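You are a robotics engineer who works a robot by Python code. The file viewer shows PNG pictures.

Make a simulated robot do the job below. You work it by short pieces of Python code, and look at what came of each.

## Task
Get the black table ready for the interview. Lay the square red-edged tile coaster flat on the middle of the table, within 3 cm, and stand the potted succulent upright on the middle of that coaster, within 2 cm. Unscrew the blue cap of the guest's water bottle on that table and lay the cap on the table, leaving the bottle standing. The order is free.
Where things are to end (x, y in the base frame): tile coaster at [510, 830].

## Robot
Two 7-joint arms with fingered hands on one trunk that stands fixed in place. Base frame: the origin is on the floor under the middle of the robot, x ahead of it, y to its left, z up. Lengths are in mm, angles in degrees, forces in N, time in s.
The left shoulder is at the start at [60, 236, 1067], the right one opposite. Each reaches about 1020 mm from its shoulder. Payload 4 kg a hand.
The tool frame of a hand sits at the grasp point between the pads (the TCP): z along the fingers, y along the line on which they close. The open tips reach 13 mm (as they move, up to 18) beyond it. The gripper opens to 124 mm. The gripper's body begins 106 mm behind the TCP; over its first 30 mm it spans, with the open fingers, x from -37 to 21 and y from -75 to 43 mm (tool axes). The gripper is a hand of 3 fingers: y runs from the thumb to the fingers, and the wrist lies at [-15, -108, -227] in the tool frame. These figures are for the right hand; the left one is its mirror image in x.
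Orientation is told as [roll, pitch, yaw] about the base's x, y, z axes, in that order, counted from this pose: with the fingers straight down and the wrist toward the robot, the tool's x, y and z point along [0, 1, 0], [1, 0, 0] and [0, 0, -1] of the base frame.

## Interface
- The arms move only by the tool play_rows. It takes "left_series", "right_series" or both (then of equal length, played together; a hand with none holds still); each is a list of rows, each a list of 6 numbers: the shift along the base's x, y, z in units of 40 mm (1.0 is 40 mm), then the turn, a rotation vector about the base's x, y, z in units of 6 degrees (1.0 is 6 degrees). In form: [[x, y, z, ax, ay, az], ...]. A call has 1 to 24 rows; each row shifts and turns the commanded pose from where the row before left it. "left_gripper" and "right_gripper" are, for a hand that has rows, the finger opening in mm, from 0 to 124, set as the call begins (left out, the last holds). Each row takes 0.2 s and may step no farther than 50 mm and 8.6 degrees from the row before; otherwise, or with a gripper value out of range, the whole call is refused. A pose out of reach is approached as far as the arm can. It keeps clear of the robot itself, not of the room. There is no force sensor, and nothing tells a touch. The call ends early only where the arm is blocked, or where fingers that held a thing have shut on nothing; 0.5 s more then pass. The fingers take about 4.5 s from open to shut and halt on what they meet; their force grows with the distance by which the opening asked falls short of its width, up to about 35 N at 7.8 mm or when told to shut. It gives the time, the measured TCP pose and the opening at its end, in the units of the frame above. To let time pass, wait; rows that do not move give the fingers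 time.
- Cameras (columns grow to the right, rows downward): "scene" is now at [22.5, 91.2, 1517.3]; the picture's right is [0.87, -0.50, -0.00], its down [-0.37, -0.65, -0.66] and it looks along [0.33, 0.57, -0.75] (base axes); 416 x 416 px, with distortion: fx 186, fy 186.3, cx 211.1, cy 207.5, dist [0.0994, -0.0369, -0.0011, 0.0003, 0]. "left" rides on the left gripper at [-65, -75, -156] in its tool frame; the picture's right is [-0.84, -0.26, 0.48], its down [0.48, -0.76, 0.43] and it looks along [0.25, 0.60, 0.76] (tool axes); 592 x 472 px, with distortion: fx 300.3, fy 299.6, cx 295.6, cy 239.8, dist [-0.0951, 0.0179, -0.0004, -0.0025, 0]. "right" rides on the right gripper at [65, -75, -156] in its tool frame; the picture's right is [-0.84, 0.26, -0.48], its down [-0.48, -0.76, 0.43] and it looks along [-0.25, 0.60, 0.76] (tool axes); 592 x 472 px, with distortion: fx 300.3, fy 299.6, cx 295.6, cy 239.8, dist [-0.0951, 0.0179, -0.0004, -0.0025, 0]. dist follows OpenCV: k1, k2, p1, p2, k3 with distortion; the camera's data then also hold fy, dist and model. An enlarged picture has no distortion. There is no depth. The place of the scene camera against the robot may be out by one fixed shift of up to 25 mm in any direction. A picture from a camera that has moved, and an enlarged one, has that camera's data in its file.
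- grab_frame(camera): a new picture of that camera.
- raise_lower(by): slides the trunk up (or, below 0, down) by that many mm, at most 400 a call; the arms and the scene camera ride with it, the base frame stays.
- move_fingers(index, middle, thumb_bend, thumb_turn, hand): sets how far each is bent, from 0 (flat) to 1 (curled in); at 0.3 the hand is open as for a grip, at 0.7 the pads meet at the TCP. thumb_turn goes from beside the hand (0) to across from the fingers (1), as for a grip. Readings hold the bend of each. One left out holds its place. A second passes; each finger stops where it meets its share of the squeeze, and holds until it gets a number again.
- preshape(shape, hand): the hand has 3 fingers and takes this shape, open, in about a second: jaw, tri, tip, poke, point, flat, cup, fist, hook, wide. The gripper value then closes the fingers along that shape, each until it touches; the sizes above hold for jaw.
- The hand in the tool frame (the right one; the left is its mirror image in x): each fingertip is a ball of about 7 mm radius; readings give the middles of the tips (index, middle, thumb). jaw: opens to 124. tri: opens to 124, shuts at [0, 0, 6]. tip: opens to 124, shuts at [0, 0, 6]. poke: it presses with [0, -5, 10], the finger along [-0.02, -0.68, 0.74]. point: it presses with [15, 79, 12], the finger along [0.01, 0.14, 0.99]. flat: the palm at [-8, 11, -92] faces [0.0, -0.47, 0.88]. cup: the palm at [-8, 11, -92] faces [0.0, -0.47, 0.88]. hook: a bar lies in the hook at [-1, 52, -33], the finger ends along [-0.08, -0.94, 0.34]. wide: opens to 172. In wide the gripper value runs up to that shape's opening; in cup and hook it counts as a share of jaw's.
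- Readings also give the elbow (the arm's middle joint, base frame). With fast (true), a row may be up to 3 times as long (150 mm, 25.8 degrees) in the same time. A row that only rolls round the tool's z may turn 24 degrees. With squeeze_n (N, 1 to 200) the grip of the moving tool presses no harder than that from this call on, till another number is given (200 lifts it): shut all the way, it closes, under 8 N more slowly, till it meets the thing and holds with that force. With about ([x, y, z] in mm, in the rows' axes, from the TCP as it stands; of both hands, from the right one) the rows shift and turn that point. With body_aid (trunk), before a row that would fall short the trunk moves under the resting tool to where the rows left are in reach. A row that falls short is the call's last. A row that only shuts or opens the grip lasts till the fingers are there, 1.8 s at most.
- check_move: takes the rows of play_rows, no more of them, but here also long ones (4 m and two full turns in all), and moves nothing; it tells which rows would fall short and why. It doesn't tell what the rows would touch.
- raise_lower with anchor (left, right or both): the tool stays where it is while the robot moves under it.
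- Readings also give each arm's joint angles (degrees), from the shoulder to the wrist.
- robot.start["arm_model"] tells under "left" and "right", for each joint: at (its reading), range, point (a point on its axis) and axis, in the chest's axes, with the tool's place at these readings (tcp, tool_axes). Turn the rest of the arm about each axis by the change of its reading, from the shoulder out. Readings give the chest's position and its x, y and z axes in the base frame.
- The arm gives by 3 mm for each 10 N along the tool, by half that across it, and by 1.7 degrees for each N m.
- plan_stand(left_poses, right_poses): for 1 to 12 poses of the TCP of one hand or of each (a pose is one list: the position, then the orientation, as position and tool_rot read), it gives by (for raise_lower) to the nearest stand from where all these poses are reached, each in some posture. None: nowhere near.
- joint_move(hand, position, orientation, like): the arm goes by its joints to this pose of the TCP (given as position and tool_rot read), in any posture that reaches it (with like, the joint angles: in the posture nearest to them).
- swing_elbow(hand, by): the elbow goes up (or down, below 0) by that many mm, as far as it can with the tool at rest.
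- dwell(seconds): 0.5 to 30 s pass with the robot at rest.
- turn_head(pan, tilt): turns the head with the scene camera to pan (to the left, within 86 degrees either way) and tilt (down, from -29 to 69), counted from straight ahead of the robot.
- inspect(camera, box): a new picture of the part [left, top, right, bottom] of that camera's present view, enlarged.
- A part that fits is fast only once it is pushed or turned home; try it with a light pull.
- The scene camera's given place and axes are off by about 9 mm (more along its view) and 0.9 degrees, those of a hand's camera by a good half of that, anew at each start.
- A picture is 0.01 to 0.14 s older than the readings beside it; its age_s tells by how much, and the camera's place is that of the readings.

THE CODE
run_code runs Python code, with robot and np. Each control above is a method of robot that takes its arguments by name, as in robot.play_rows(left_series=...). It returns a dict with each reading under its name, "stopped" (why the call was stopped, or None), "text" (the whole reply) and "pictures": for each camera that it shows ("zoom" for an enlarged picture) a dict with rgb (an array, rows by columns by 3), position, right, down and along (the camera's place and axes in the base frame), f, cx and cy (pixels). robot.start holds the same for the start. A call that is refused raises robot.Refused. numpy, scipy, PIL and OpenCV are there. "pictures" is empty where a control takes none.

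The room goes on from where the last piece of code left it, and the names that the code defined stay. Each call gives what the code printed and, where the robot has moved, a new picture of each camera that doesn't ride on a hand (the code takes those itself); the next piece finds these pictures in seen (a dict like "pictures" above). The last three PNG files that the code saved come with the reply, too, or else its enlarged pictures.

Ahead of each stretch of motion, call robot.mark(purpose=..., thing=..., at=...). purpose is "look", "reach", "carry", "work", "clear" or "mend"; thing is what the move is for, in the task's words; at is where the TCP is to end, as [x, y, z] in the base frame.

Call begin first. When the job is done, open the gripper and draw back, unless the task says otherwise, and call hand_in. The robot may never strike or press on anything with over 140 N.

Request:
begin()

```text
The code runs in /workdir/runs/start0.
time_s: 0.0
left_position: [381.6, 524.5, 1178.1]
left_tool_rot: [0.0, 0.1, -0.1]
left_opening: 123.4
left_shape: jaw
left_bend: [0.3, 0.3, 0.3, 0.98]
left_fingertips: [[-8.1, 68.8, 4.6], [9.7, 69.1, 5.1], [-0.2, -69.4, 2.2]]
left_joint angles: [18.0, -21.2, -13.5, 110.9, 0.6, 48.6, -39.4]
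left_elbow: [-46.2, 344.1, 1436.5]
right_position: [518.5, 47.5, 1089.3]
right_tool_rot: [-0.1, 0.1, 0.0]
right_opening: 123.8
right_shape: jaw
right_bend: [0.3, 0.3, 0.3, 0.98]
right_fingertips: [[8.2, 69.4, 4.8], [-9.1, 70.1, 5.2], [0.1, -68.8, 2.6]]
right_joint angles: [-52.9, 21.5, -10.9, 109.9, -52.4, 44.6, 73.8]
right_elbow: [173.8, -224.8, 1450.0]
trunk travel left (down, up): [-430.0, 160.0]
chest position: [1.7, 0.6, 1066.3]
chest axes: [[1.0, 0.0, -0.0008], [0.0, 1.0, -0.001], [0.0008, 0.001, 1.0]]
head pan, tilt: [60.3, 48.6]
at 0 s; pictures: scene
```

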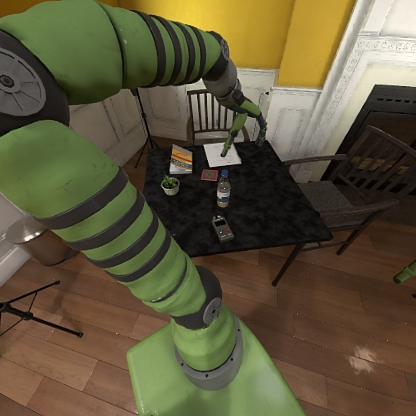

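```python
import json
s=robot.start
for k,v in s.items():
    if k!='pictures': print(k, v)
for k,v in s['pictures'].items():
    print(k,{a:b for a,b in v.items() if a!='rgb'})
r=robot.inspect(camera='scene',box=[140,125,290,275])
z=r['pictures']['zoom']; print({a:b for a,b in z.items() if a!='rgb'}, z['rgb'].shape)
from PIL import Image
Image.fromarray(z['rgb']).save('z.png')
for c in ['left','right']:
    r=robot.grab_frame(camera=c); p=r['pictures'][c]; Image.fromarray(p['rgb']).save(c+'.png');print({a:b for a,b in p.items() if a!='rgb'})
```

```text
stopped None
text time_s: 0.0
left_position: [381.6, 524.5, 1178.1]
left_tool_rot: [0.0, 0.1, -0.1]
left_opening: 123.4
left_shape: jaw
left_bend: [0.3, 0.3, 0.3, 0.98]
left_fingertips: [[-8.1, 68.8, 4.6], [9.7, 69.1, 5.1], [-0.2, -69.4, 2.2]]
left_joint angles: [18.0, -21.2, -13.5, 110.9, 0.6, 48.6, -39.4]
left_elbow: [-46.2, 344.1, 1436.5]
right_position: [518.5, 47.5, 1089.3]
right_tool_rot: [-0.1, 0.1, 0.0]
right_opening: 123.8
right_shape: jaw
right_bend: [0.3, 0.3, 0.3, 0.98]
right_fingertips: [[8.2, 69.4, 4.8], [-9.1, 70.1, 5.2], [0.1, -68.8, 2.6]]
right_joint angles: [-52.9, 21.5, -10.9, 109.9, -52.4, 44.6, 73.8]
right_elbow: [173.8, -224.8, 1450.0]
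trunk travel left (down, up): [-430.0, 160.0]
chest position: [1.7, 0.6, 1066.3]
chest axes: [[1.0, 0.0, -0.0008], [0.0, 1.0, -0.001], [0.0008, 0.001, 1.0]]
head pan, tilt: [60.3, 48.6]
time_s 0.0
left_position [381.6, 524.5, 1178.1]
left_tool_rot [0.0, 0.1, -0.1]
left_opening 123.4
left_shape jaw
left_bend [0.3, 0.3, 0.3, 0.98]
left_fingertips [[-8.1, 68.8, 4.6], [9.7, 69.1, 5.1], [-0.2, -69.4, 2.2]]
left_joint angles [18.0, -21.2, -13.5, 110.9, 0.6, 48.6, -39.4]
left_elbow [-46.2, 344.1, 1436.5]
right_position [518.5, 47.5, 1089.3]
right_tool_rot [-0.1, 0.1, 0.0]
right_opening 123.8
right_shape jaw
right_bend [0.3, 0.3, 0.3, 0.98]
right_fingertips [[8.2, 69.4, 4.8], [-9.1, 70.1, 5.2], [0.1, -68.8, 2.6]]
right_joint angles [-52.9, 21.5, -10.9, 109.9, -52.4, 44.6, 73.8]
right_elbow [173.8, -224.8, 1450.0]
trunk travel left (down, up) [-430.0, 160.0]
chest position [1.7, 0.6, 1066.3]
chest axes [[1.0, 0.0, -0.0008], [0.0, 1.0, -0.001], [0.0008, 0.001, 1.0]]
head pan, tilt [60.3, 48.6]
arm_model {'left': {'at': [18.0, -21.19, -13.5, 110.93, 0.55, 48.62, -39.42], 'range': [[-129.0, 129.0], [-84.0, 118.0], [-147.0, 147.0], [2.0, 147.0], [-164.0, 164.0], [-115.0, 115.0], [-172.0, 172.0]], 'point': [[59.3, 175.7, -161.1], [59.1, 234.5, 0.6], [18.0, 260.0, 109.6], [-46.8, 342.8, 370.2], [53.9, 415.6, 384.9], [271.4, 536.0, 340.0], [313.6, 536.1, 284.1]], 'axis': [[-0.0008, 0.342, 0.9397], [-0.3088, 0.8937, -0.3255], [0.3445, -0.2139, -0.9141], [-0.5073, 0.7769, -0.373], [-0.8609, -0.4767, 0.1778], [-0.5068, 0.7729, -0.3817], [-0.6025, -0.0009, 0.7981]], 'slides': [False, False, False, False, False, False, False], 'tcp': [379.2, 521.2, 113.3], 'tool_axes': [[0.0, 1.0, 0.0012], [1.0, 0.0, 0.0009], [0.0009, 0.0012, -1.0]]}, 'right': {'at': [-52.91, 21.47, -10.91, 109.87, -52.37, 44.6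, 73.77], 'range': [[-129.0, 129.0], [-84.0, 118.0], [-147.0, 147.0], [2.0, 147.0], [-164.0, 164.0], [-115.0, 115.0], [-172.0, 172.0]], 'point': [[59.3, -177.5, -161.5], [59.1, -236.7, 0.1], [85.4, -242.1, 116.3], [174.1, -227.4, 382.6], [261.3, -139.5, 363.5], [409.2, 30.9, 250.0], [451.3, 30.9, 194.2]], 'axis': [[0.0008, 0.3438, -0.939], [-0.7978, 0.5663, 0.2067], [0.2199, -0.0459, 0.9744], [-0.6772, 0.7119, 0.1863], [0.5856, 0.6747, -0.4493], [-0.7663, 0.2801, -0.5782], [0.6026, 0.0009, -0.7981]], 'slides': [False, False, False, False, False, False, False], 'tcp': [517.0, 46.2, 23.4], 'tool_axes': [[-0.0001, 1.0, 0.001], [1.0, 0.0001, 0.0009], [0.0009, 0.001, -1.0]]}}
scene {'position': array([  22.5,   91.2, 1517.3]), 'right': array([ 8.687e-01, -4.953e-01, -2.000e-04]), 'down': array([-0.3721, -0.6524, -0.6602]), 'along': array([ 0.3268,  0.5737, -0.7511]), 'f': 186.0, 'cx': 211.1, 'cy': 207.5, 'fy': 186.3, 'dist': array([ 0.0994, -0.0369, -0.0011,  0.0003,  0.    ]), 'model': 'radial', 'age_s': 0.047}
right {'position': array([ 443.1,  113.2, 1244.5]), 'right': array([ 0.2567, -0.8378,  0.4818]), 'down': array([-0.7598, -0.483 , -0.435 ]), 'along': array([ 0.5973, -0.2546, -0.7606]), 'f': 300.3, 'cx': 295.6, 'cy': 239.8, 'fy': 299.6, 'dist': array([-0.0951,  0.0179, -0.0004, -0.0025,  0.    ]), 'model': 'radial', 'age_s': 0.042}
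left {'position': array([ 305.8,  458.2, 1334.1]), 'right': array([-0.2562, -0.8387, -0.4805]), 'down': array([-0.7608,  0.4816, -0.435 ]), 'along': array([ 0.5962,  0.2541, -0.7615]), 'f': 300.3, 'cx': 295.6, 'cy': 239.8, 'fy': 299.6, 'dist': array([-0.0951,  0.0179, -0.0004, -0.0025,  0.    ]), 'model': 'radial', 'age_s': 0.038}
{'position': array([  22.5,   91.2, 1517.3]), 'right': array([ 8.687e-01, -4.953e-01, -2.000e-04]), 'down': array([-0.3721, -0.6524, -0.6602]), 'along': array([ 0.3268,  0.5737, -0.7511]), 'f': 523.8, 'cx': 197.4, 'cy': 227.8, 'age_s': 0.047} (416, 416, 3)
{'position': array([ 305.8,  458.2, 1334.1]), 'right': array([-0.2562, -0.8387, -0.4805]), 'down': array([-0.7608,  0.4816, -0.435 ]), 'along': array([ 0.5962,  0.2541, -0.7615]), 'f': 300.3, 'cx': 295.6, 'cy': 239.8, 'fy': 299.6, 'dist': array([-0.0951,  0.0179, -0.0004, -0.0025,  0.    ]), 'model': 'radial', 'age_s': 0.038}
{'position': array([ 443.1,  113.2, 1244.5]), 'right': array([ 0.2567, -0.8378,  0.4818]), 'down': array([-0.7598, -0.483 , -0.435 ]), 'along': array([ 0.5973, -0.2546, -0.7606]), 'f': 300.3, 'cx': 295.6, 'cy': 239.8, 'fy': 299.6, 'dist': array([-0.0951,  0.0179, -0.0004, -0.0025,  0.    ]), 'model': 'radial', 'age_s': 0.042}
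at 0 s; pictures: z.png, left.png, right.png
```

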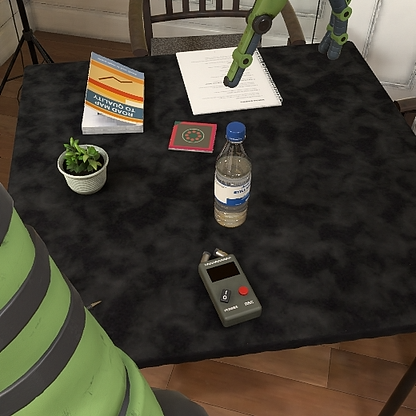

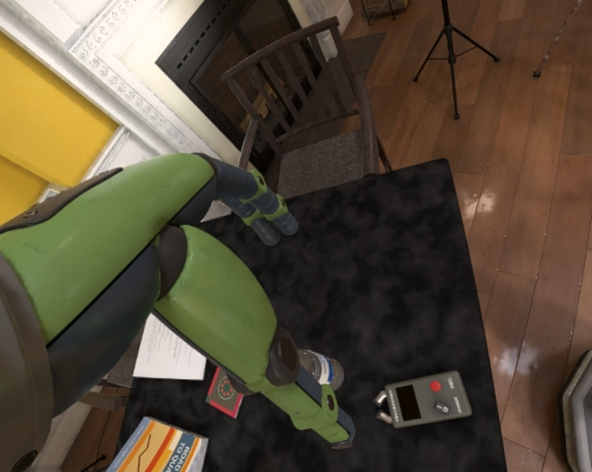

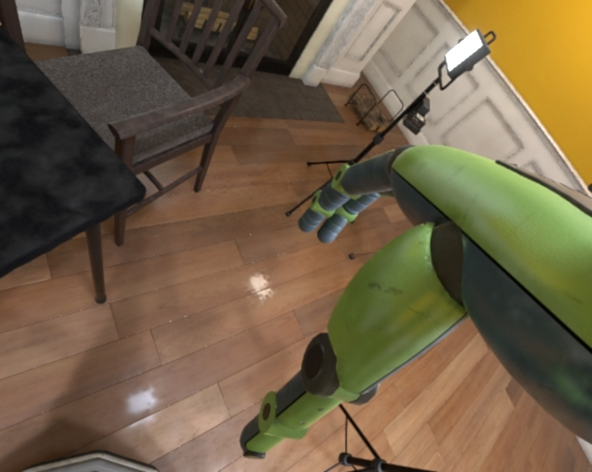

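```python
import cv2
from scipy.spatial.transform import Rotation as Rot
def ray(p,u,v):
    if 'dist' in p and p.get('dist') is not None:
        K=np.array([[p['f'],0,p['cx']],[0,p.get('fy',p['f']),p['cy']],[0,0,1]])
        x,y=cv2.undistortPointsIter(np.array([[[u,v]]],float),K,np.array(p['dist'],float),None,None,(3,100,1e-9))[0,0]
    else:
        x=(u-p['cx'])/p['f']; y=(v-p['cy'])/p.get('fy',p['f'])
    d=x*np.array(p['right'])+y*np.array(p['down'])+np.array(p['along'])
    return np.array(p['position'],float), d/np.linalg.norm(d)
def onz(p,u,v,z):
    o,d=ray(p,u,v); return o+d*(z-o[2])/d[2]
def proj(p,X):
    X=np.atleast_2d(np.array(X,float))-np.array(p['position'])
    c=np.stack([X@np.array(p['right']),X@np.array(p['down']),X@np.array(p['along'])],1)
    K=np.array([[p['f'],0,p['cx']],[0,p.get('fy',p['f']),p['cy']],[0,0,1]])
    dist=np.array(p['dist'],float) if p.get('dist') is not None else np.zeros(5)
    return cv2.projectPoints(c,np.zeros(3),np.zeros(3),K,dist)[0][:,0]
def tri(*obs):
    A=np.zeros((3,3));b=np.zeros(3);R=[]
    for p,u,v in obs:
        o,d=ray(p,u,v);M=np.eye(3)-np.outer(d,d);A+=M;b+=M@o;R.append((o,M))
    X=np.linalg.solve(A,b)
    return X,[np.linalg.norm(M@(X-o)) for o,M in R]
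P={}
def zoom(cam,box,name,scale=2):
    z=robot.inspect(camera=cam,box=box)['pictures']['zoom'];P[name]=z
    im=Image.fromarray(z['rgb']); im.resize((int(im.width*scale),int(im.height*scale)),Image.LANCZOS).save(name+'.png'); return z
def grab(cam,name,scale=1):
    z=robot.grab_frame(camera=cam)['pictures'][cam];P[name]=z
    im=Image.fromarray(z['rgb']); im.resize((int(im.width*scale),int(im.height*scale)),Image.LANCZOS).save(name+'.png'); return z
np.set_printoptions(precision=1,suppress=True,linewidth=150)
grab('scene','s0');grab('left','l0');grab('right','r0')
zoom('scene',[190,155,250,215],'sa');zoom('scene',[145,160,205,220],'sb');zoom('left',[190,330,370,470],'la')
```

```text
at 0 s; pictures: sa.png, sb.png, la.png
```

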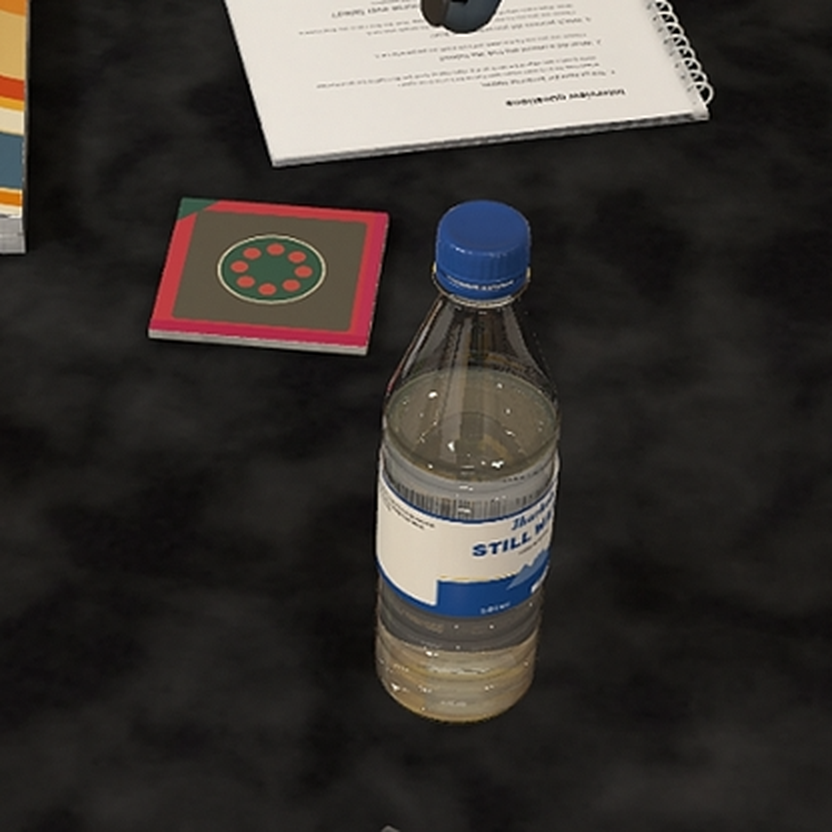

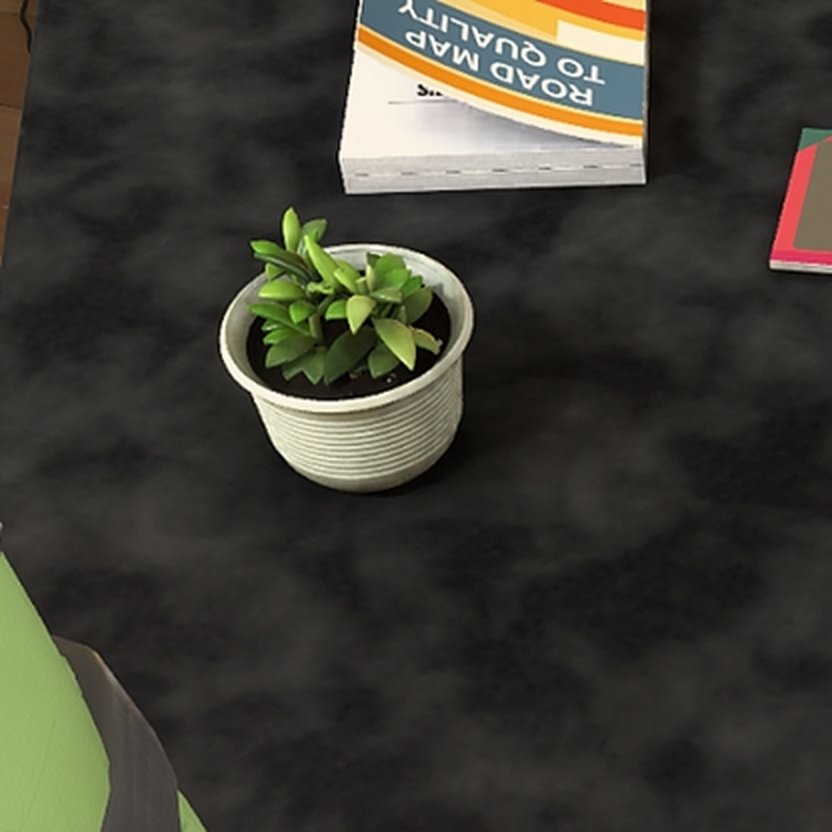

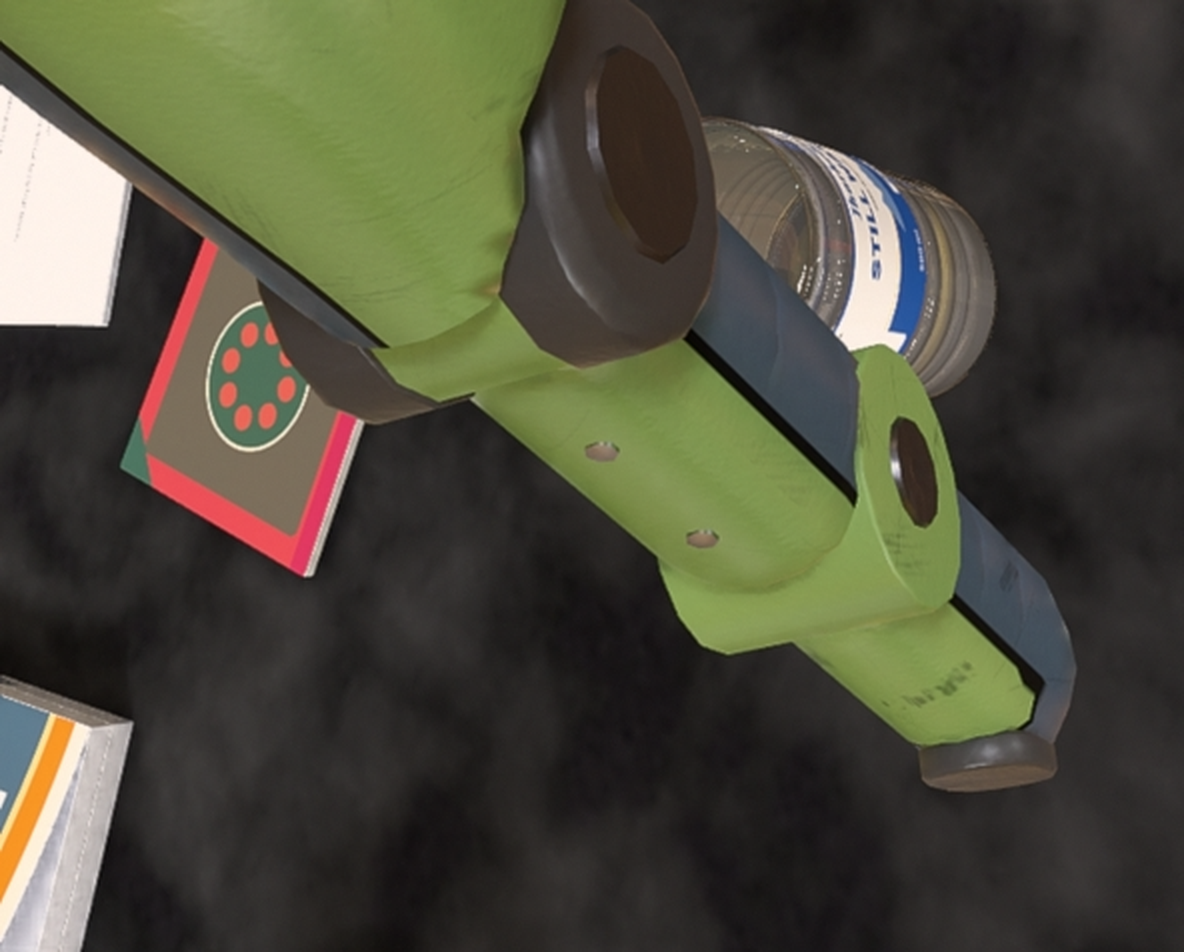

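```python
def O(n,u,v,s=2): return (P[n],(u+.5)/s-.5,(v+.5)/s-.5)
print('green corner',tri(O('sa',182,198),O('la',121,466)))
print('near-left corner top',tri(O('sa',149,330),O('la',305,575)))
print('notebook corner',tri(O('sa',273,162),O('la',107,324)))
print('book corner bottom',tri(O('sb',646,183),O('la',133,723)))
print('table corner', tri(O('l0',446,158,1),O('r0',143,192,1)), tri(O('l0',446,158,1),O('s0',332,236,1)))
zoom('scene',[195,200,255,260],'sc');zoom('left',[360,340,510,460],'lb');zoom('scene',[120,120,345,345],'sd',3)
```

```text
green corner (array([476.6, 992.6, 752.1]), [np.float64(1.6232248792443877), np.float64(1.623224879244413)])
near-left corner top (array([419.1, 917.2, 749.5]), [np.float64(1.4330478223828427), np.float64(1.4330478223826197)])
notebook corner (array([526.2, 991.7, 755.6]), [np.float64(1.6590013892143973), np.float64(1.659001389214419)])
book corner bottom (array([ 397.7, 1003.8,  742.5]), [np.float64(1.7580988490547922), np.float64(1.7580988490547997)])
table corner (array([751.9, 249.7, 750.3]), [np.float64(0.29635364525285846), np.float64(0.2963536452529548)]) (array([764.9, 243.8, 739.8]), [np.float64(4.379578435288975), np.float64(4.37957843528889)])
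at 0 s; pictures: sc.png, lb.png, sd.png
```

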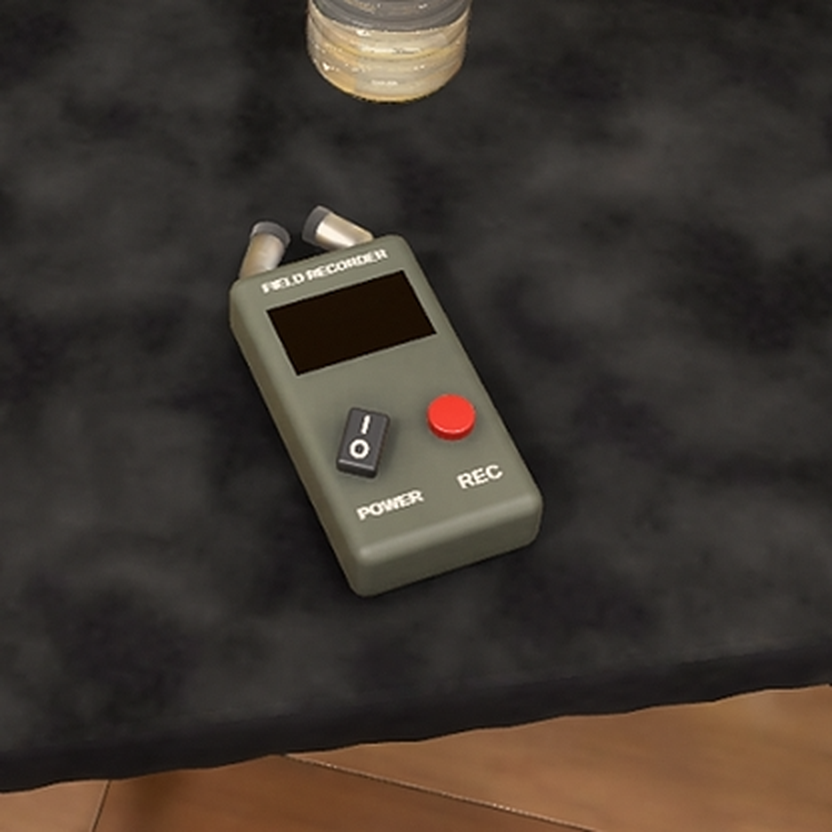

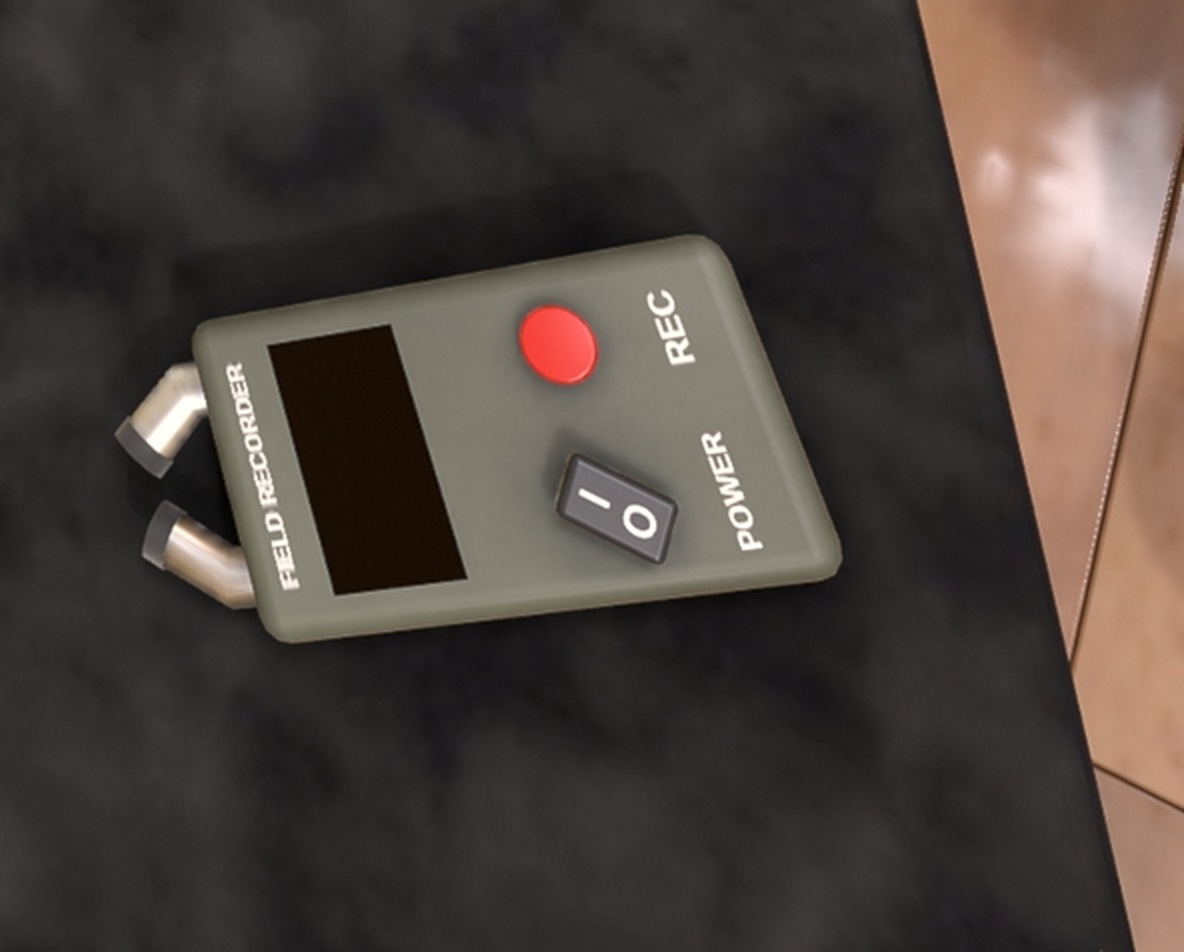

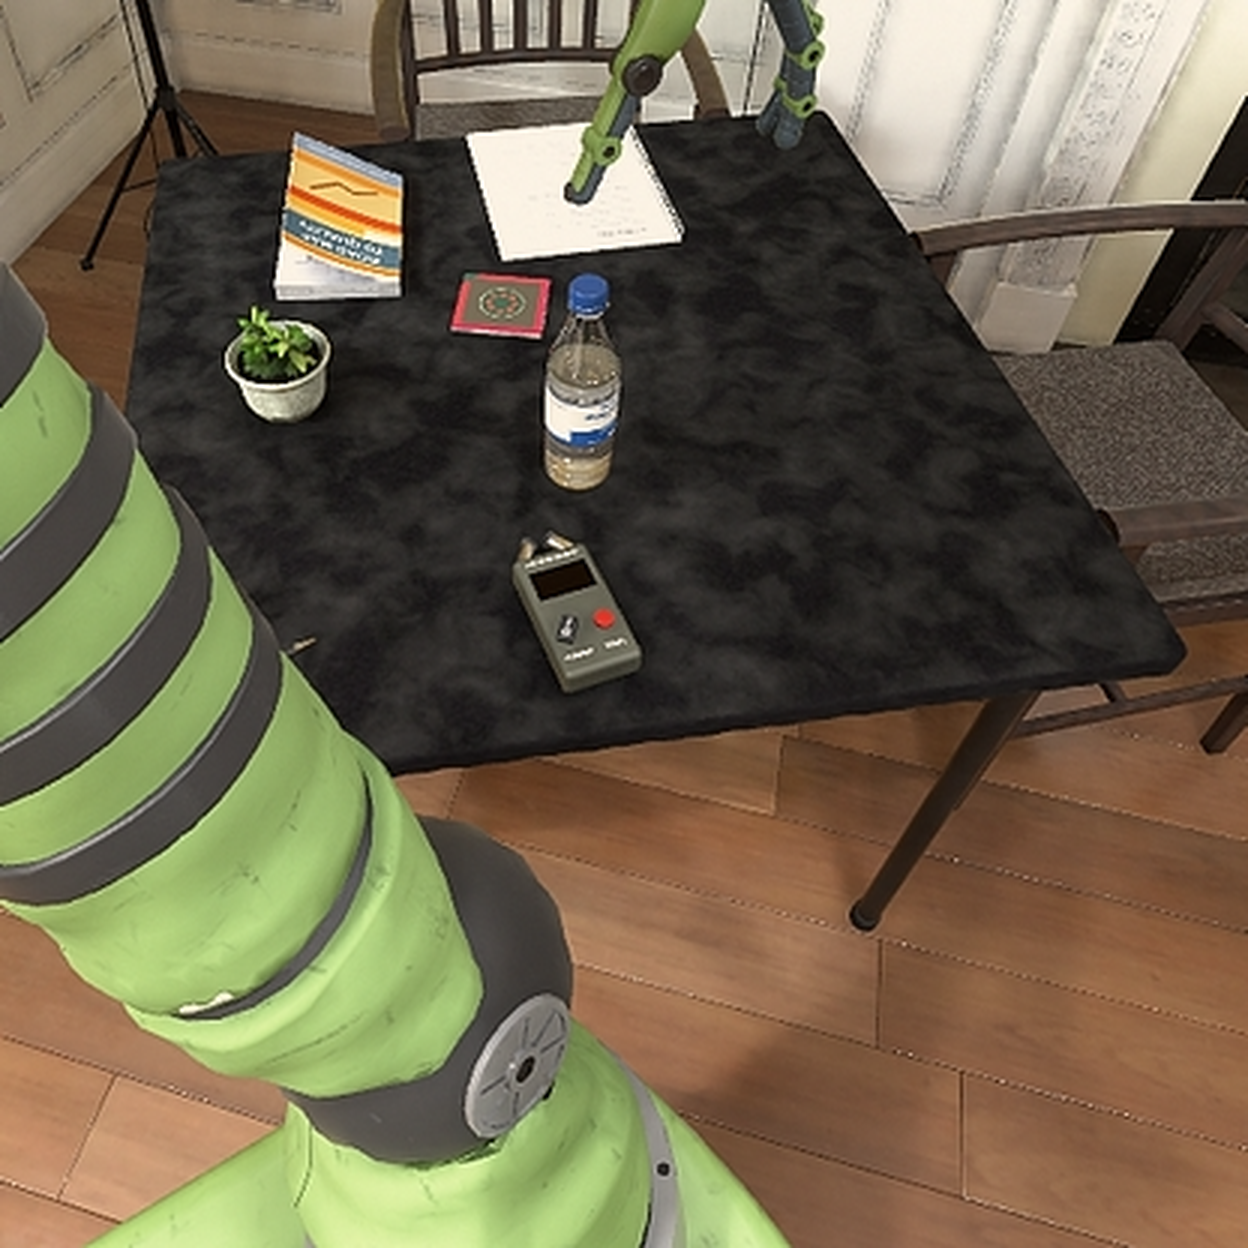

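```python
for a,b in [((267,309),(268,346)),((403,270),(391,324)),((436,334),(467,578)),((297,375),(335,595)),((451,413),(558,345))]:
    print(tri(O('sc',*a),O('lb',*b)))
ZT=745
print('table',[onz(*O('sd',u,v,3),ZT) for u,v in [(160,160),(825,112),(1187,645),(395,765),(125,415)]])
print('coaster',[onz(*O('sa',u,v),ZT+6) for u,v in [(182,198),(389,212),(367,347),(149,330),(272,269)]])
print('bottle base front',onz(*O('sa',455,724),ZT), onz(*O('sa',376,665),ZT+10),onz(*O('sa',535,665),ZT+10))
for z in [900,930,945,960,975]: print(z,onz(*O('sa',484,228),z),onz(*O('sa',438,232),z),onz(*O('sa',530,232),z))
print('pot base front',onz(*O('sb',365,492),ZT))
for z in [800,810,820,830]: print(z,[onz(*O('sb',u,v),z) for u,v in [(220,337),(474,312),(360,243),(335,412)]])
print('notebook',[onz(*O('sd',u,v,3),ZT+8) for u,v in [(467,133),(502,259),(683,240)]])
print('book',[onz(*O('sd',u,v,3),ZT) for u,v in [(277,301),(401,295),(405,185)]])
print('pen',onz(*O('sd',315,640,3),ZT))
print('rec',[onz(*O('sd',u,v,3),ZT+25) for u,v in [(513,562),(583,543),(641,652),(565,678),(525,540),(550,535)]])
```

```text
(array([347.4, 581.6, 732. ]), [np.float64(23.69731266390081), np.float64(23.697312663900806)])
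(array([350. , 530.5, 812.4]), [np.float64(6.028535114421138), np.float64(6.0285351144211745)])
(array([322.8, 518.3, 819.5]), [np.float64(21.846455393023273), np.float64(21.846455393023287)])
(array([319.3, 574.2, 723.3]), [np.float64(8.436403361443196), np.float64(8.43640336144333)])
(array([344. , 499.1, 771.7]), [np.float64(0.9875850380535127), np.float64(0.987585038053535)])
table [array([ 243.3, 1420.9,  745. ]), array([1092.1, 1078.7,  745. ]), array([774.2, 242.2, 745. ]), array([136.9, 477.2, 745. ]), array([ 64.7, 968.9, 745. ])]
coaster [array([476.7, 995.8, 751. ]), array([557.4, 937.3, 751. ]), array([497.9, 857.9, 751. ]), array([417.7, 917.2, 751. ]), array([487.8, 927.6, 751. ])]
bottle base front [414.9 649.9 745. ] [399. 685. 755.] [454.3 653.5 755. ]
900 [479.8 746.4 900. ] [463.3 753.  900. ] [493.7 735.6 900. ]
930 [457.6 714.5 930. ] [441.8 720.8 930. ] [470.8 704.3 930. ]
945 [446.5 698.6 945. ] [431.1 704.7 945. ] [459.4 688.6 945. ]
960 [435.4 682.7 960. ] [420.4 688.7 960. ] [447.9 673.  960. ]
975 [424.2 666.8 975. ] [409.7 672.6 975. ] [436.5 657.3 975. ]
pot base front [204.1 876.  745. ]
800 [array([173. , 934.3, 800. ]), array([270.1, 896.8, 800. ]), array([245.5, 962. , 800. ]), array([197.6, 868.5, 800. ])]
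810 [array([170.9, 922.5, 810. ]), array([266.6, 885.5, 810. ]), array([242.4, 949.9, 810. ]), array([195.2, 857.7, 810. ])]
820 [array([168.8, 910.8, 820. ]), array([263.2, 874.3, 820. ]), array([239.2, 937.8, 820. ]), array([192.8, 846.8, 820. ])]
830 [array([166.7, 899. , 830. ]), array([259.7, 863.1, 830. ]), array([236.1, 925.6, 830. ]), array([190.3, 836. , 830. ])]
notebook [array([ 623. , 1266.3,  753. ]), array([526.3, 997.7, 753. ]), array([734.2, 922.5, 753. ])]
book [array([ 269.1, 1065.8,  745. ]), array([ 397.2, 1005.3,  745. ]), array([ 500. , 1206.3,  745. ])]
pen [127.7 616.8 745. ]
rec [array([307.8, 589. , 770. ]), array([372.8, 576.5, 770. ]), array([353.1, 455.7, 770. ]), array([285.7, 465.7, 770. ]), array([329.4, 605.2, 770. ]), array([351.9, 599.1, 770. ])]
at 0 s; pictures: none, as the robot has not moved
```

```python
for a,b in [((267,309),(335,595)),((403,270),(268,346)),((436,334),(391,324)),((297,375),(467,578))]:
    print(tri(O('sc',*a),O('lb',*b)))
R0=np.array([[0,1,0],[1,0,0],[0,0,-1]],float).T
def Rof(rpy): return Rot.from_euler('xyz',rpy,degrees=True).as_matrix()@R0
def rpyof(R): return Rot.from_matrix(R@R0.T).as_euler('xyz',degrees=True)
zoom('scene',[190,60,290,160],'sh',3)
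print(robot.plan_stand(right_poses=[[430,672,850,90,0,0]])['text'])
print(robot.plan_stand(right_poses=[[430,680,850,78,0,0]])['text'])
print(robot.plan_stand(left_poses=[[488,927,757,0,0,53],[510,830,757,0,0,15],[217,905,800,0,0,60],[510,830,807,0,0,15]])['text'])
print(robot.plan_stand(left_poses=[[430,672,960,0,0,a] for a in range(-120,240,30)])['text'])
```

```text
(array([312.8, 570.7, 769.2]), [np.float64(0.26363734605823413), np.float64(0.2636373460580911)])
(array([364.3, 561.7, 769.4]), [np.float64(0.7592604118971081), np.float64(0.7592604118971797)])
(array([359.7, 532.3, 767.9]), [np.float64(0.8184047679669785), np.float64(0.8184047679671855)])
(array([308. , 541.6, 767.5]), [np.float64(0.3200208196263203), np.float64(0.32002081962616014)])
by: -200.0
by: None
by: 0.0
by: 100.0
at 0 s; pictures: scene, sh.png
```

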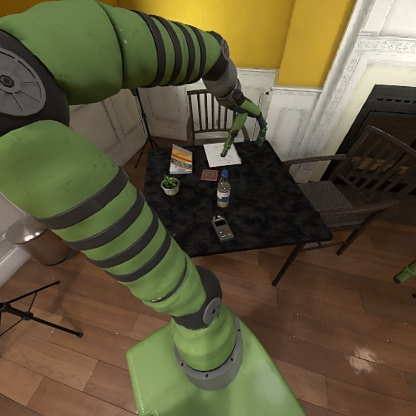

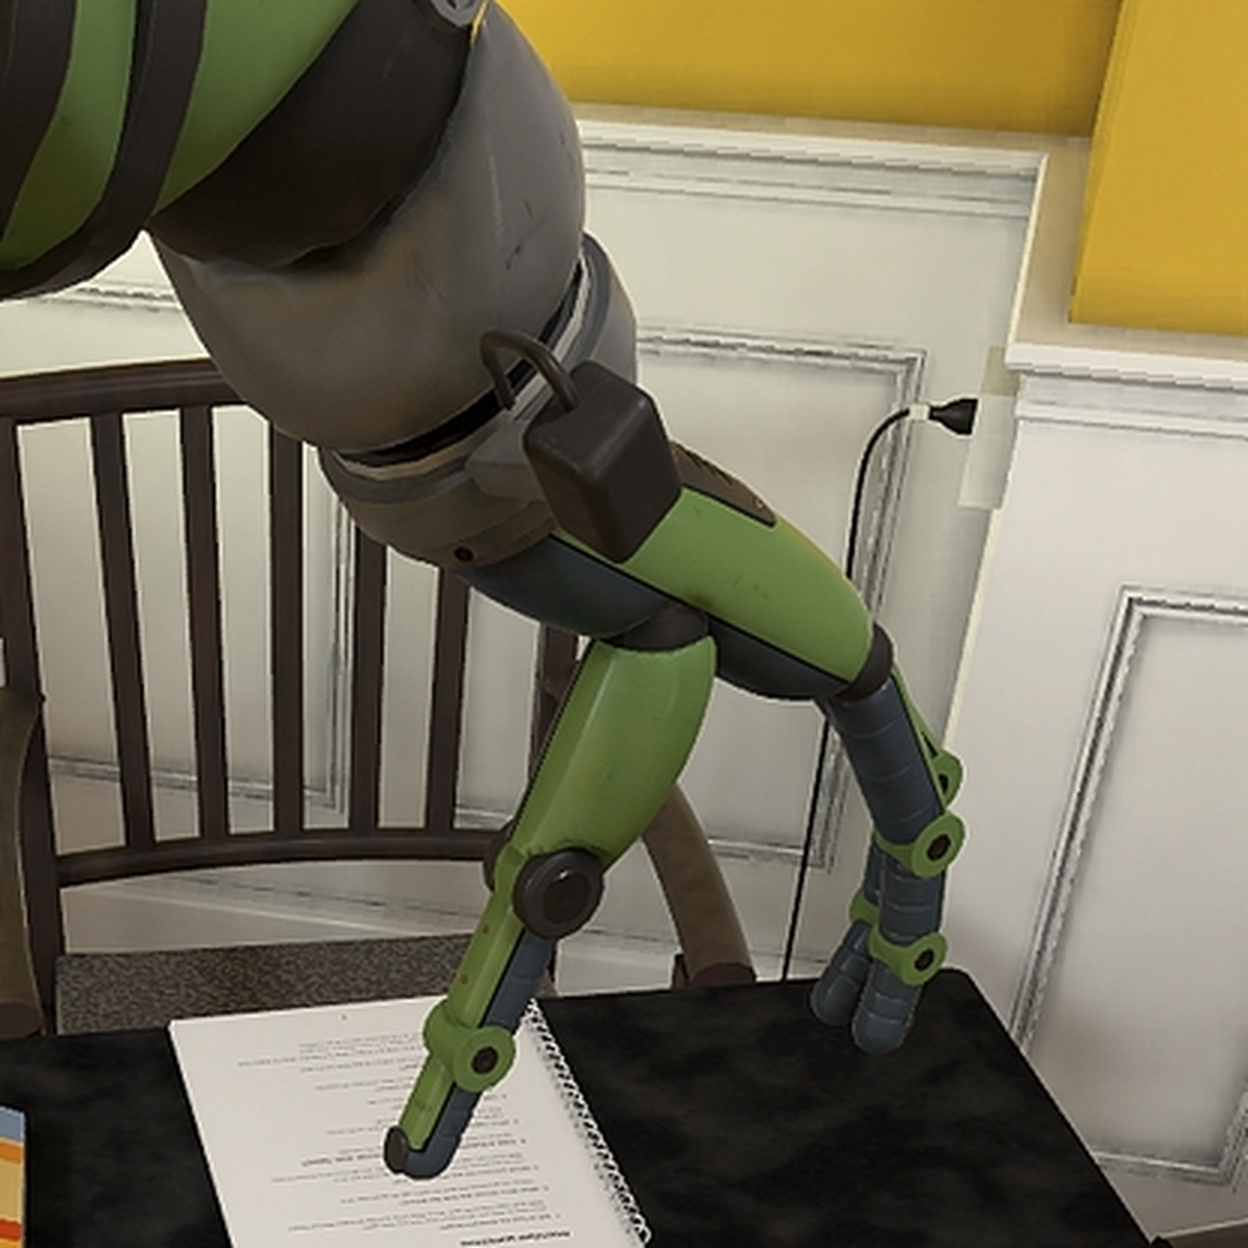

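```python
from scipy.optimize import least_squares
AM=robot.start['arm_model']
def fk(h,q,chest=(1.7,0.6,1066.3)):
    m=AM[h];R=np.eye(3);t=np.zeros(3);pts=[]
    for i in range(7):
        p=np.array(m['point'][i]);a=np.array(m['axis'][i]);a=a/np.linalg.norm(a)
        pts.append(R@p+t)
        Ri=Rot.from_rotvec(a*np.radians(q[i]-m['at'][i])).as_matrix()
        t=R@(p-Ri@p)+t;R=R@Ri
    c=np.array(chest)
    return R@np.array(m['tcp'])+t+c,R@np.array(m['tool_axes']).T,np.array(pts)+c
def ik(h,p,R,q0,chest=(1.7,0.6,1066.3),w=0.02,margin=2):
    rg=np.array(AM[h]['range']);q0=np.clip(np.array(q0,float),rg[:,0]+margin+.01,rg[:,1]-margin-.01)
    def f(q):
        a,b,_=fk(h,q,chest)
        return np.r_[a-p,np.degrees(Rot.from_matrix(b@R.T).as_rotvec())*4,(q-q0)*w]
    s=least_squares(f,q0,bounds=(rg[:,0]+margin,rg[:,1]-margin))
    return s.x,np.linalg.norm(s.fun[:6])
S=robot.start
pl=np.array(S['left_position']);Rl=Rof(S['left_tool_rot'])
def toolplane(n,u,v,s,x):
    o,d=ray(*O(n,u,v,s));o=Rl.T@(o-pl);d=Rl.T@d
    return o+d*(x-o[0])/d[0]
for nm,u,v,x in [('thumb tip',420,1148,0),('th ip',484,1059,-9),('th mcp',563,895,-14),('th base',660,630,-5),('idx tip',880,1025,-8),('idx dip',926,960,-19),('idx pip',938,845,-22),('idx mcp',850,660,-15),('mid tip',838,997,9.7),('cam',600,460,-70)]:
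    print(nm,toolplane('sh',u,v,3,x))
for dz in [0,-50,-100,-150,-200,-250]:
  for rpy in [(90,0,0),(90,-10,0),(80,0,0),(90,0,-10)]:
    q,e=ik('right',np.array([430,672,860]),Rof(rpy),[-70,90,0,30,0,0,0],chest=(1.7,.6,1066.3+dz))
    print(dz,rpy,q,round(e,1),fk('right',q,(1.7,.6,1066.3+dz))[2][[3,5]].ravel())
```

```text
thumb tip [  0.  -67.7  -1. ]
th ip [ -9.  -56.5 -27.4]
th mcp [-14.  -41.3 -67.8]
th base [  -5.   -15.1 -118.6]
idx tip [-8.  74.5  1.5]
idx dip [-19.   74.8 -22.6]
idx pip [-22.   66.8 -56.8]
idx mcp [ -15.    33.2 -105.9]
mid tip [ 9.7 74.3  2. ]
cam [ -70.   -85.1 -184.3]
0 (90, 0, 0) [-58.2 112.1  22.9  30.5   6.1 -38.7  52. ] 0.0 [ 235.2  117.4 1001.3  322.4  445.3  844.9]
0 (90, -10, 0) [-62.  116.   10.7  22.5   9.2 -39.9  54.2] 0.1 [214.3 121.2 974.8 326.6 445.2 826.6]
0 (80, 0, 0) [-57.4 105.9  22.7  37.9  18.1 -34.9  36.4] 0.0 [ 248.9  115.6 1042.3  322.4  446.1  884.5]
0 (90, 0, -10) [-65.9 116.   14.8  20.9  31.1 -42.2  41.6] 0.1 [190.9 131.4 979.1 284.7 467.3 845. ]
-50 (90, 0, 0) [-56.3 104.6  24.9  39.9   7.7 -41.   48.2] 0.0 [ 255.4  112.5 1000.9  322.4  445.3  844.9]
-50 (90, -10, 0) [-57.9 107.   20.6  36.1   3.2 -44.1  48.1] 0.0 [245.3 116.9 984.9 326.7 445.3 826.5]
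-50 (80, 0, 0) [-57.3  99.4  22.2  44.1  21.9 -35.5  34. ] 0.0 [ 257.2  111.2 1036.7  322.4  446.1  884.5]
-50 (90, 0, -10) [-61.7 107.1  23.9  34.4  23.5 -47.6  38.7] 0.0 [221.9 128.5 989.  284.7 467.4 844.9]
-100 (90, 0, 0) [-55.8  98.6  25.7  45.4  10.9 -41.1  44.9] 0.0 [264.7 106.6 991.6 322.4 445.3 844.9]
-100 (90, -10, 0) [-57.  100.5  22.3  42.9   5.1 -44.7  44.8] 0.0 [257.9 111.2 978.9 326.7 445.3 826.5]
-100 (80, 0, 0) [-57.9  93.7  21.2  47.7  26.8 -34.7  31.4] 0.0 [ 258.3  106.1 1025.5  322.4  446.1  884.5]
-100 (90, 0, -10) [-61.3 100.5  23.7  40.9  26.2 -48.5  36.8] 0.0 [231.8 124.5 983.6 284.7 467.4 844.9]
-150 (90, 0, 0) [-56.1  93.3  25.6  48.6  15.1 -40.1  41.9] 0.0 [267.1 100.5 977.7 322.4 445.3 844.9]
-150 (90, -10, 0) [-56.8  95.   23.   46.9   8.  -43.8  41.9] 0.0 [263.1 104.8 966.4 326.7 445.3 826.5]
-150 (80, 0, 0) [-59.   88.8  19.7  49.5  32.6 -32.9  28.1] 0.0 [ 254.5  100.7 1009.6  322.4  446.1  884.5]
-150 (90, 0, -10) [-61.4  95.1  23.3  44.5  29.8 -48.   34.2] 0.0 [234.9 119.3 971.1 284.7 467.4 844.9]
-200 (90, 0, 0) [-56.9  88.6  25.   50.1  20.  -38.2  38.8] 0.0 [264.4  94.6 960.1 322.4 445.3 844.9]
-200 (90, -10, 0) [-57.2  90.2  23.2  49.   11.7 -42.   39. ] 0.0 [263.1  98.3 949.4 326.7 445.3 826.5]
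-200 (80, 0, 0) [-60.4  84.5  18.   49.8  39.5 -30.5  23.5] 0.0 [247.5  95.3 988.8 322.4 446.1 884.5]
-200 (90, 0, -10) [-62.   90.4  22.9  46.1  34.  -46.7  30.8] 0.0 [233.8 113.4 953.1 284.7 467.4 844.9]
-250 (90, 0, 0) [-58.2  84.5  23.8  49.9  25.9 -35.5  35.2] 0.0 [257.8  89.4 938.4 322.4 445.3 844.9]
-250 (90, -10, 0) [-58.1  85.9  22.7  49.5  16.1 -39.3  35.9] 0.0 [258.9  92.3 928.3 326.7 445.3 826.5]
-250 (80, 0, 0) [-61.6  81.1  17.1  48.4  48.  -28.   16.3] 0.0 [240.2  89.9 961.8 322.4 446.1 884.5]
-250 (90, 0, -10) [-62.7  86.5  22.8  46.   38.7 -44.8  26.4] 0.0 [230.1 107.6 929.5 284.7 467.4 844.9]
at 0 s; pictures: none, as the robot has not moved
```

```python
for p in [(430,672,850),(430,680,860),(430,690,860),(430,665,860)]:
  for rpy in [(90,0,0),(85,0,0),(80,0,0),(90,0,5),(90,10,0),(90,0,-8)]:
    print(p,rpy,robot.plan_stand(right_poses=[list(p)+list(rpy)])['text'])
def longrow(p0,Ra,p1,Rb):
    return list((np.array(p1)-p0)/40)+list(np.degrees(Rot.from_matrix(Rb@Ra.T).as_rotvec())/6)
pr=np.array(S['right_position']);Rr=Rof(S['right_tool_rot'])
rows=[longrow(pr,Rr,[470,500,880],Rof([90,0,0])),[-1,2,-.5,0,0,0],[0,2.3,0,0,0,0]]
print(robot.check_move(right_series=rows)['text'])
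```

```text
(430, 672, 850) (90, 0, 0) by: -200.0
(430, 672, 850) (85, 0, 0) by: -200.0
(430, 672, 850) (80, 0, 0) by: -200.0
(430, 672, 850) (90, 0, 5) by: -200.0
(430, 672, 850) (90, 10, 0) by: -200.0
(430, 672, 850) (90, 0, -8) by: None
(430, 680, 860) (90, 0, 0) by: None
(430, 680, 860) (85, 0, 0) by: None
(430, 680, 860) (80, 0, 0) by: None
(430, 680, 860) (90, 0, 5) by: None
(430, 680, 860) (90, 10, 0) by: None
(430, 680, 860) (90, 0, -8) by: None
(430, 690, 860) (90, 0, 0) by: None
(430, 690, 860) (85, 0, 0) by: None
(430, 690, 860) (80, 0, 0) by: None
(430, 690, 860) (90, 0, 5) by: None
(430, 690, 860) (90, 10, 0) by: None
(430, 690, 860) (90, 0, -8) by: None
(430, 665, 860) (90, 0, 0) by: -200.0
(430, 665, 860) (85, 0, 0) by: -200.0
(430, 665, 860) (80, 0, 0) by: -100.0
(430, 665, 860) (90, 0, 5) by: -200.0
(430, 665, 860) (90, 10, 0) by: -200.0
(430, 665, 860) (90, 0, -8) by: -200.0
every row is in reach
right fingertips at the last pose, as now bent (base frame): [[498.0, 677.0, 868.0], [498.0, 677.0, 851.0], [360.0, 674.0, 860.0]]
at 0 s; pictures: scene
```

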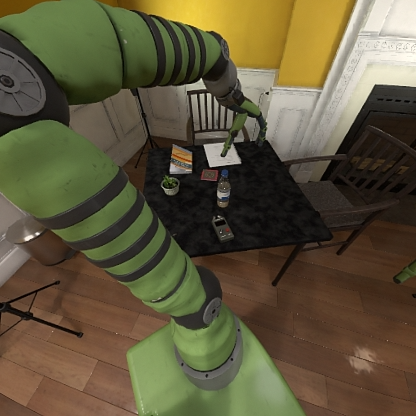

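```python
for dz in [0,-200]:
    ch=(1.7,.6,1066.3+dz)
    q0,e=ik('left',np.array([430,672,962]),Rof([0,0,0]),S['left_joint angles'],ch)
    for sg in [-1,1]:
        q=q0
        for a in range(0,sg*250,sg*10):
            q,e=ik('left',np.array([430,672,962]),Rof([0,0,a]),q,ch)
            if a%30==0: print(dz,a,q,round(e,1),fk('left',q,ch)[2][3])
            if e>3: print('limit',a,q);break
```

```text
0 0 [ 44.1  10.4 -13.1 103.9  40.9  36.1 -90.3] 0.0 [ 132.9  444.  1399.7]
0 -30 [  48.2   17.   -10.7   92.    35.3   58.9 -109. ] 0.0 [ 157.3  473.1 1372.8]
0 -60 [  49.1   24.2   -7.9   79.5   25.5   78.6 -125.2] 0.0 [ 186.4  498.1 1340.1]
0 -90 [  47.6   30.4   -5.1   69.3   12.9   94.1 -142.9] 0.0 [ 216.3  510.7 1310.6]
0 -120 [  44.3   33.7   -2.6   64.8   -2.7  102.9 -163.7] 0.0 [ 240.5  508.3 1296.4]
0 -150 [  66.1   39.5   45.7   68.2  -39.9  111.7 -170. ] 0.0 [ 197.5  558.5 1257.3]
limit -160 [  72.9   42.1   60.3   74.5  -51.1  113.  -170. ]
0 0 [ 44.1  10.4 -13.1 103.9  40.9  36.1 -90.3] 0.0 [ 132.9  444.  1399.7]
0 30 [ 29.4   6.4 -23.2 112.4  26.1  13.4 -50. ] 0.0 [ 123.1  418.5 1416.2]
0 60 [-24.4  21.5 -81.3 115.2  17.4   8.5  -5. ] 0.0 [ 214.   335.5 1421.8]
0 90 [-26.7  46.4 -94.2 111.4  29.4  22.6  21.3] 0.0 [ 333.6  241.8 1358.5]
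0 120 [ -20.9   64.  -101.4  102.3   32.    46.6   49.6] 0.0 [ 404.9  212.3 1268.3]
0 150 [ -12.5   71.  -104.8   90.2   32.    71.7   75.1] 0.0 [ 432.7  241.7 1212.5]
0 180 [  -3.1   72.  -105.4   77.8   34.8   94.8   98.8] 0.0 [ 437.1  297.2 1185.7]
0 210 [   5.7   70.1 -103.8   68.2   42.1  113.   124.4] 0.0 [ 425.8  354.5 1176.9]
0 240 [ 11.6  54.1 -79.4  64.8  38.4 113.  164.2] 0.0 [ 372.5  410.  1245.2]
-200 0 [ 27.6   0.2 -22.7  86.7  20.3  56.5 -62.7] 0.0 [  86.9  400.1 1229.7]
-200 -30 [ 33.4   9.1 -22.5  74.   29.6  79.9 -91.4] 0.0 [ 134.8  430.2 1207.5]
-200 -60 [  37.8   18.7  -19.1   59.2   28.5  102.2 -112.9] 0.0 [ 181.2  463.  1172. ]
-200 -90 [  64.8   25.4   33.8   52.2    0.1  113.  -122.6] 13.0 [ 165.5  514.3 1132.6]
limit -90 [  64.8   25.4   33.8   52.2    0.1  113.  -122.6]
-200 0 [ 27.6   0.2 -22.7  86.7  20.3  56.5 -62.7] 0.0 [  86.9  400.1 1229.7]
-200 30 [ 28.9  -5.2 -14.   95.2  -6.   40.4 -16.6] 0.0 [  57.3  380.2 1239. ]
-200 60 [ 33.3  -5.5  -2.5  98.  -39.6  44.4  38.5] 0.0 [  60.6  373.7 1241.5]
-200 90 [ 32.   -0.8   2.6  94.3 -54.6  63.7  76. ] 0.0 [  89.8  386.5 1235.4]
-200 120 [ 29.3   6.9   3.   85.  -55.5  85.  100.8] 0.0 [ 136.9  406.5 1219.6]
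-200 150 [ 27.9  15.5   0.5  71.9 -49.2 103.6 121.1] 0.0 [ 188.1  425.7 1194. ]
-200 180 [  5.8  28.5 -45.9  57.  -21.4 113.  130. ] 0.1 [ 270.4  396.8 1166. ]
limit 190 [ -2.9  39.  -77.4  56.6  -0.1 113.  125. ]
at 0 s; pictures: none, as the robot has not moved
```

```python
from scipy.interpolate import CubicSpline
from scipy.spatial.transform import Slerp
CMD={h:[np.array(S[h+'_position'],float),Rof(S[h+'_tool_rot'])] for h in ['left','right']}
LAST=dict(S)
def dense(h,wps):
    ps=[CMD[h][0]]+[np.array(w[0],float) for w in wps]
    Rs=[CMD[h][1]]+[(Rof(w[1]) if np.ndim(w[1])==1 else w[1]) for w in wps]
    d=[max(np.linalg.norm(ps[i+1]-ps[i]),np.degrees(Rot.from_matrix(Rs[i+1]@Rs[i].T).magnitude())*5,1e-3) for i in range(len(wps))]
    t=np.r_[0,np.cumsum(d)]
    cs=CubicSpline(t,np.array(ps),bc_type='natural');sl=Slerp(t,Rot.from_matrix(np.array(Rs)))
    return t[-1],cs,sl
def prof(n):
    k=min(3,max(1,n//3));v=np.ones(n)
    for i in range(k): v[i]=v[n-1-i]=(i+1)/(k+1)
    return np.clip(np.r_[0,np.cumsum(v)]/v.sum(),0,1)
def mkrows(h,wps,step=36,n=None):
    L,cs,sl=dense(h,wps)
    if n is None:
        n=1
        while np.diff(prof(n)).max()*L>step: n+=1
    s=prof(n)*L;ps=cs(s);Rs=sl(s).as_matrix()
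    return [[float(x) for x in longrow(ps[i],Rs[i],ps[i+1],Rs[i+1])] for i in range(n)],ps,Rs
def show(r,hands=('left',)):
    print('t',r['time_s'],'stopped',r['stopped'],'chest',r.get('chest position'))
    for h in hands:
        print(h,r[h+'_position'],r[h+'_tool_rot'],'cmd',CMD[h][0],rpyof(CMD[h][1]),'open',r[h+'_opening'],r[h+'_bend'])
        print('  tips',r[h+'_fingertips'],'q',r[h+'_joint angles'],'elbow',r[h+'_elbow'])
        print('  tips base',(np.array(r[h+'_position'])+np.array(r[h+'_fingertips'])@Rof(r[h+'_tool_rot']).T).round(1).tolist())
def play(rowsd,**kw):
    global LAST
    n=len(list(rowsd.values())[0])
    for i in range(0,n,24):
        a={h+'_series':rows[i:i+24] for h,rows in rowsd.items()}
        r=robot.play_rows(**a,**(kw if i==0 else {}));LAST=r
        for h,rows in rowsd.items():
            for row in rows[i:i+24]:
                CMD[h][0]=CMD[h][0]+np.array(row[:3])*40;CMD[h][1]=Rot.from_rotvec(np.radians(np.array(row[3:])*6)).as_matrix()@CMD[h][1]
        if r['stopped']: print(r['text']);break
    show(r,list(rowsd));return r
def go(h,wps,step=36,n=None,grip=None,**kw):
    rows,_,_=mkrows(h,wps,step,n)
    if grip is not None: kw[h+'_gripper']=grip
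    return play({h:rows},**kw)
POSE={}
def hgrab(h,name,scale=2):
    grab(h,name,scale);POSE[name]=(h,np.array(LAST[h+'_position']),Rof(LAST[h+'_tool_rot']),np.array(LAST[h+'_fingertips']))
def hzoom(h,box,name,scale=2):
    zoom(h,box,name,scale);POSE[name]=(h,np.array(LAST[h+'_position']),Rof(LAST[h+'_tool_rot']),np.array(LAST[h+'_fingertips']))
for nm in ['l0','la','lb']: POSE[nm]=('left',pl,Rl,np.array(S['left_fingertips']))
hzoom('left',[220,170,330,258],'lt0')
wps=[([445,790,1075],[0,0,32]),([488,927,850],[0,0,53])]
rows,ps,Rs=mkrows('left',wps);print(ps);print(robot.check_move(left_series=rows)['text'])
robot.mark(purpose='reach',thing='tile coaster',at=[488,927,760])
r=go('left',wps,grip=118)
hgrab('left','l1')
```

```text
[[ 381.6  524.5 1178.1]
 [ 383.6  533.3 1176.1]
 [ 387.7  551.  1172.2]
 [ 393.7  577.4 1166.1]
 [ 401.7  612.2 1157.4]
 [ 409.6  646.1 1147.8]
 [ 417.4  679.  1136.8]
 [ 424.9  710.5 1124.2]
 [ 432.2  740.3 1109.4]
 [ 439.3  768.1 1092.1]
 [ 445.9  793.5 1071.9]
 [ 452.3  816.5 1048.7]
 [ 458.3  837.2 1022.7]
 [ 464.1  856.1  994.5]
 [ 469.6  873.4  964.3]
 [ 475.   889.6  932.7]
 [ 480.2  904.9  900. ]
 [ 484.1  916.   875.1]
 [ 486.7  923.3  858.4]
 [ 488.   927.   850. ]]
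every row is in reach
left fingertips at the last pose, as now bent (base frame): [[534.0, 975.0, 846.0], [521.0, 986.0, 846.0], [445.0, 870.0, 849.0]]
t 5.4 stopped None chest [1.0, 2.1, 1065.2]
left [486.6, 926.0, 851.2] [-0.1, 0.0, 53.2] cmd [488. 927. 850.] [ 0.  0. 53.] open 116.0 [0.32, 0.32, 0.33, 0.98]
  tips [[-8.0, 66.4, 4.5], [9.7, 66.3, 4.7], [-0.1, -66.9, 3.6]] q [43.3, 45.2, -30.8, 60.9, 35.1, 25.4, -30.7] elbow [267.6, 532.9, 1231.8]
  tips base [[532.8, 974.4, 846.7], [518.6, 984.9, 846.5], [446.6, 872.4, 847.6]]
at 5 s; pictures: scene, lt0.png, l1.png
```

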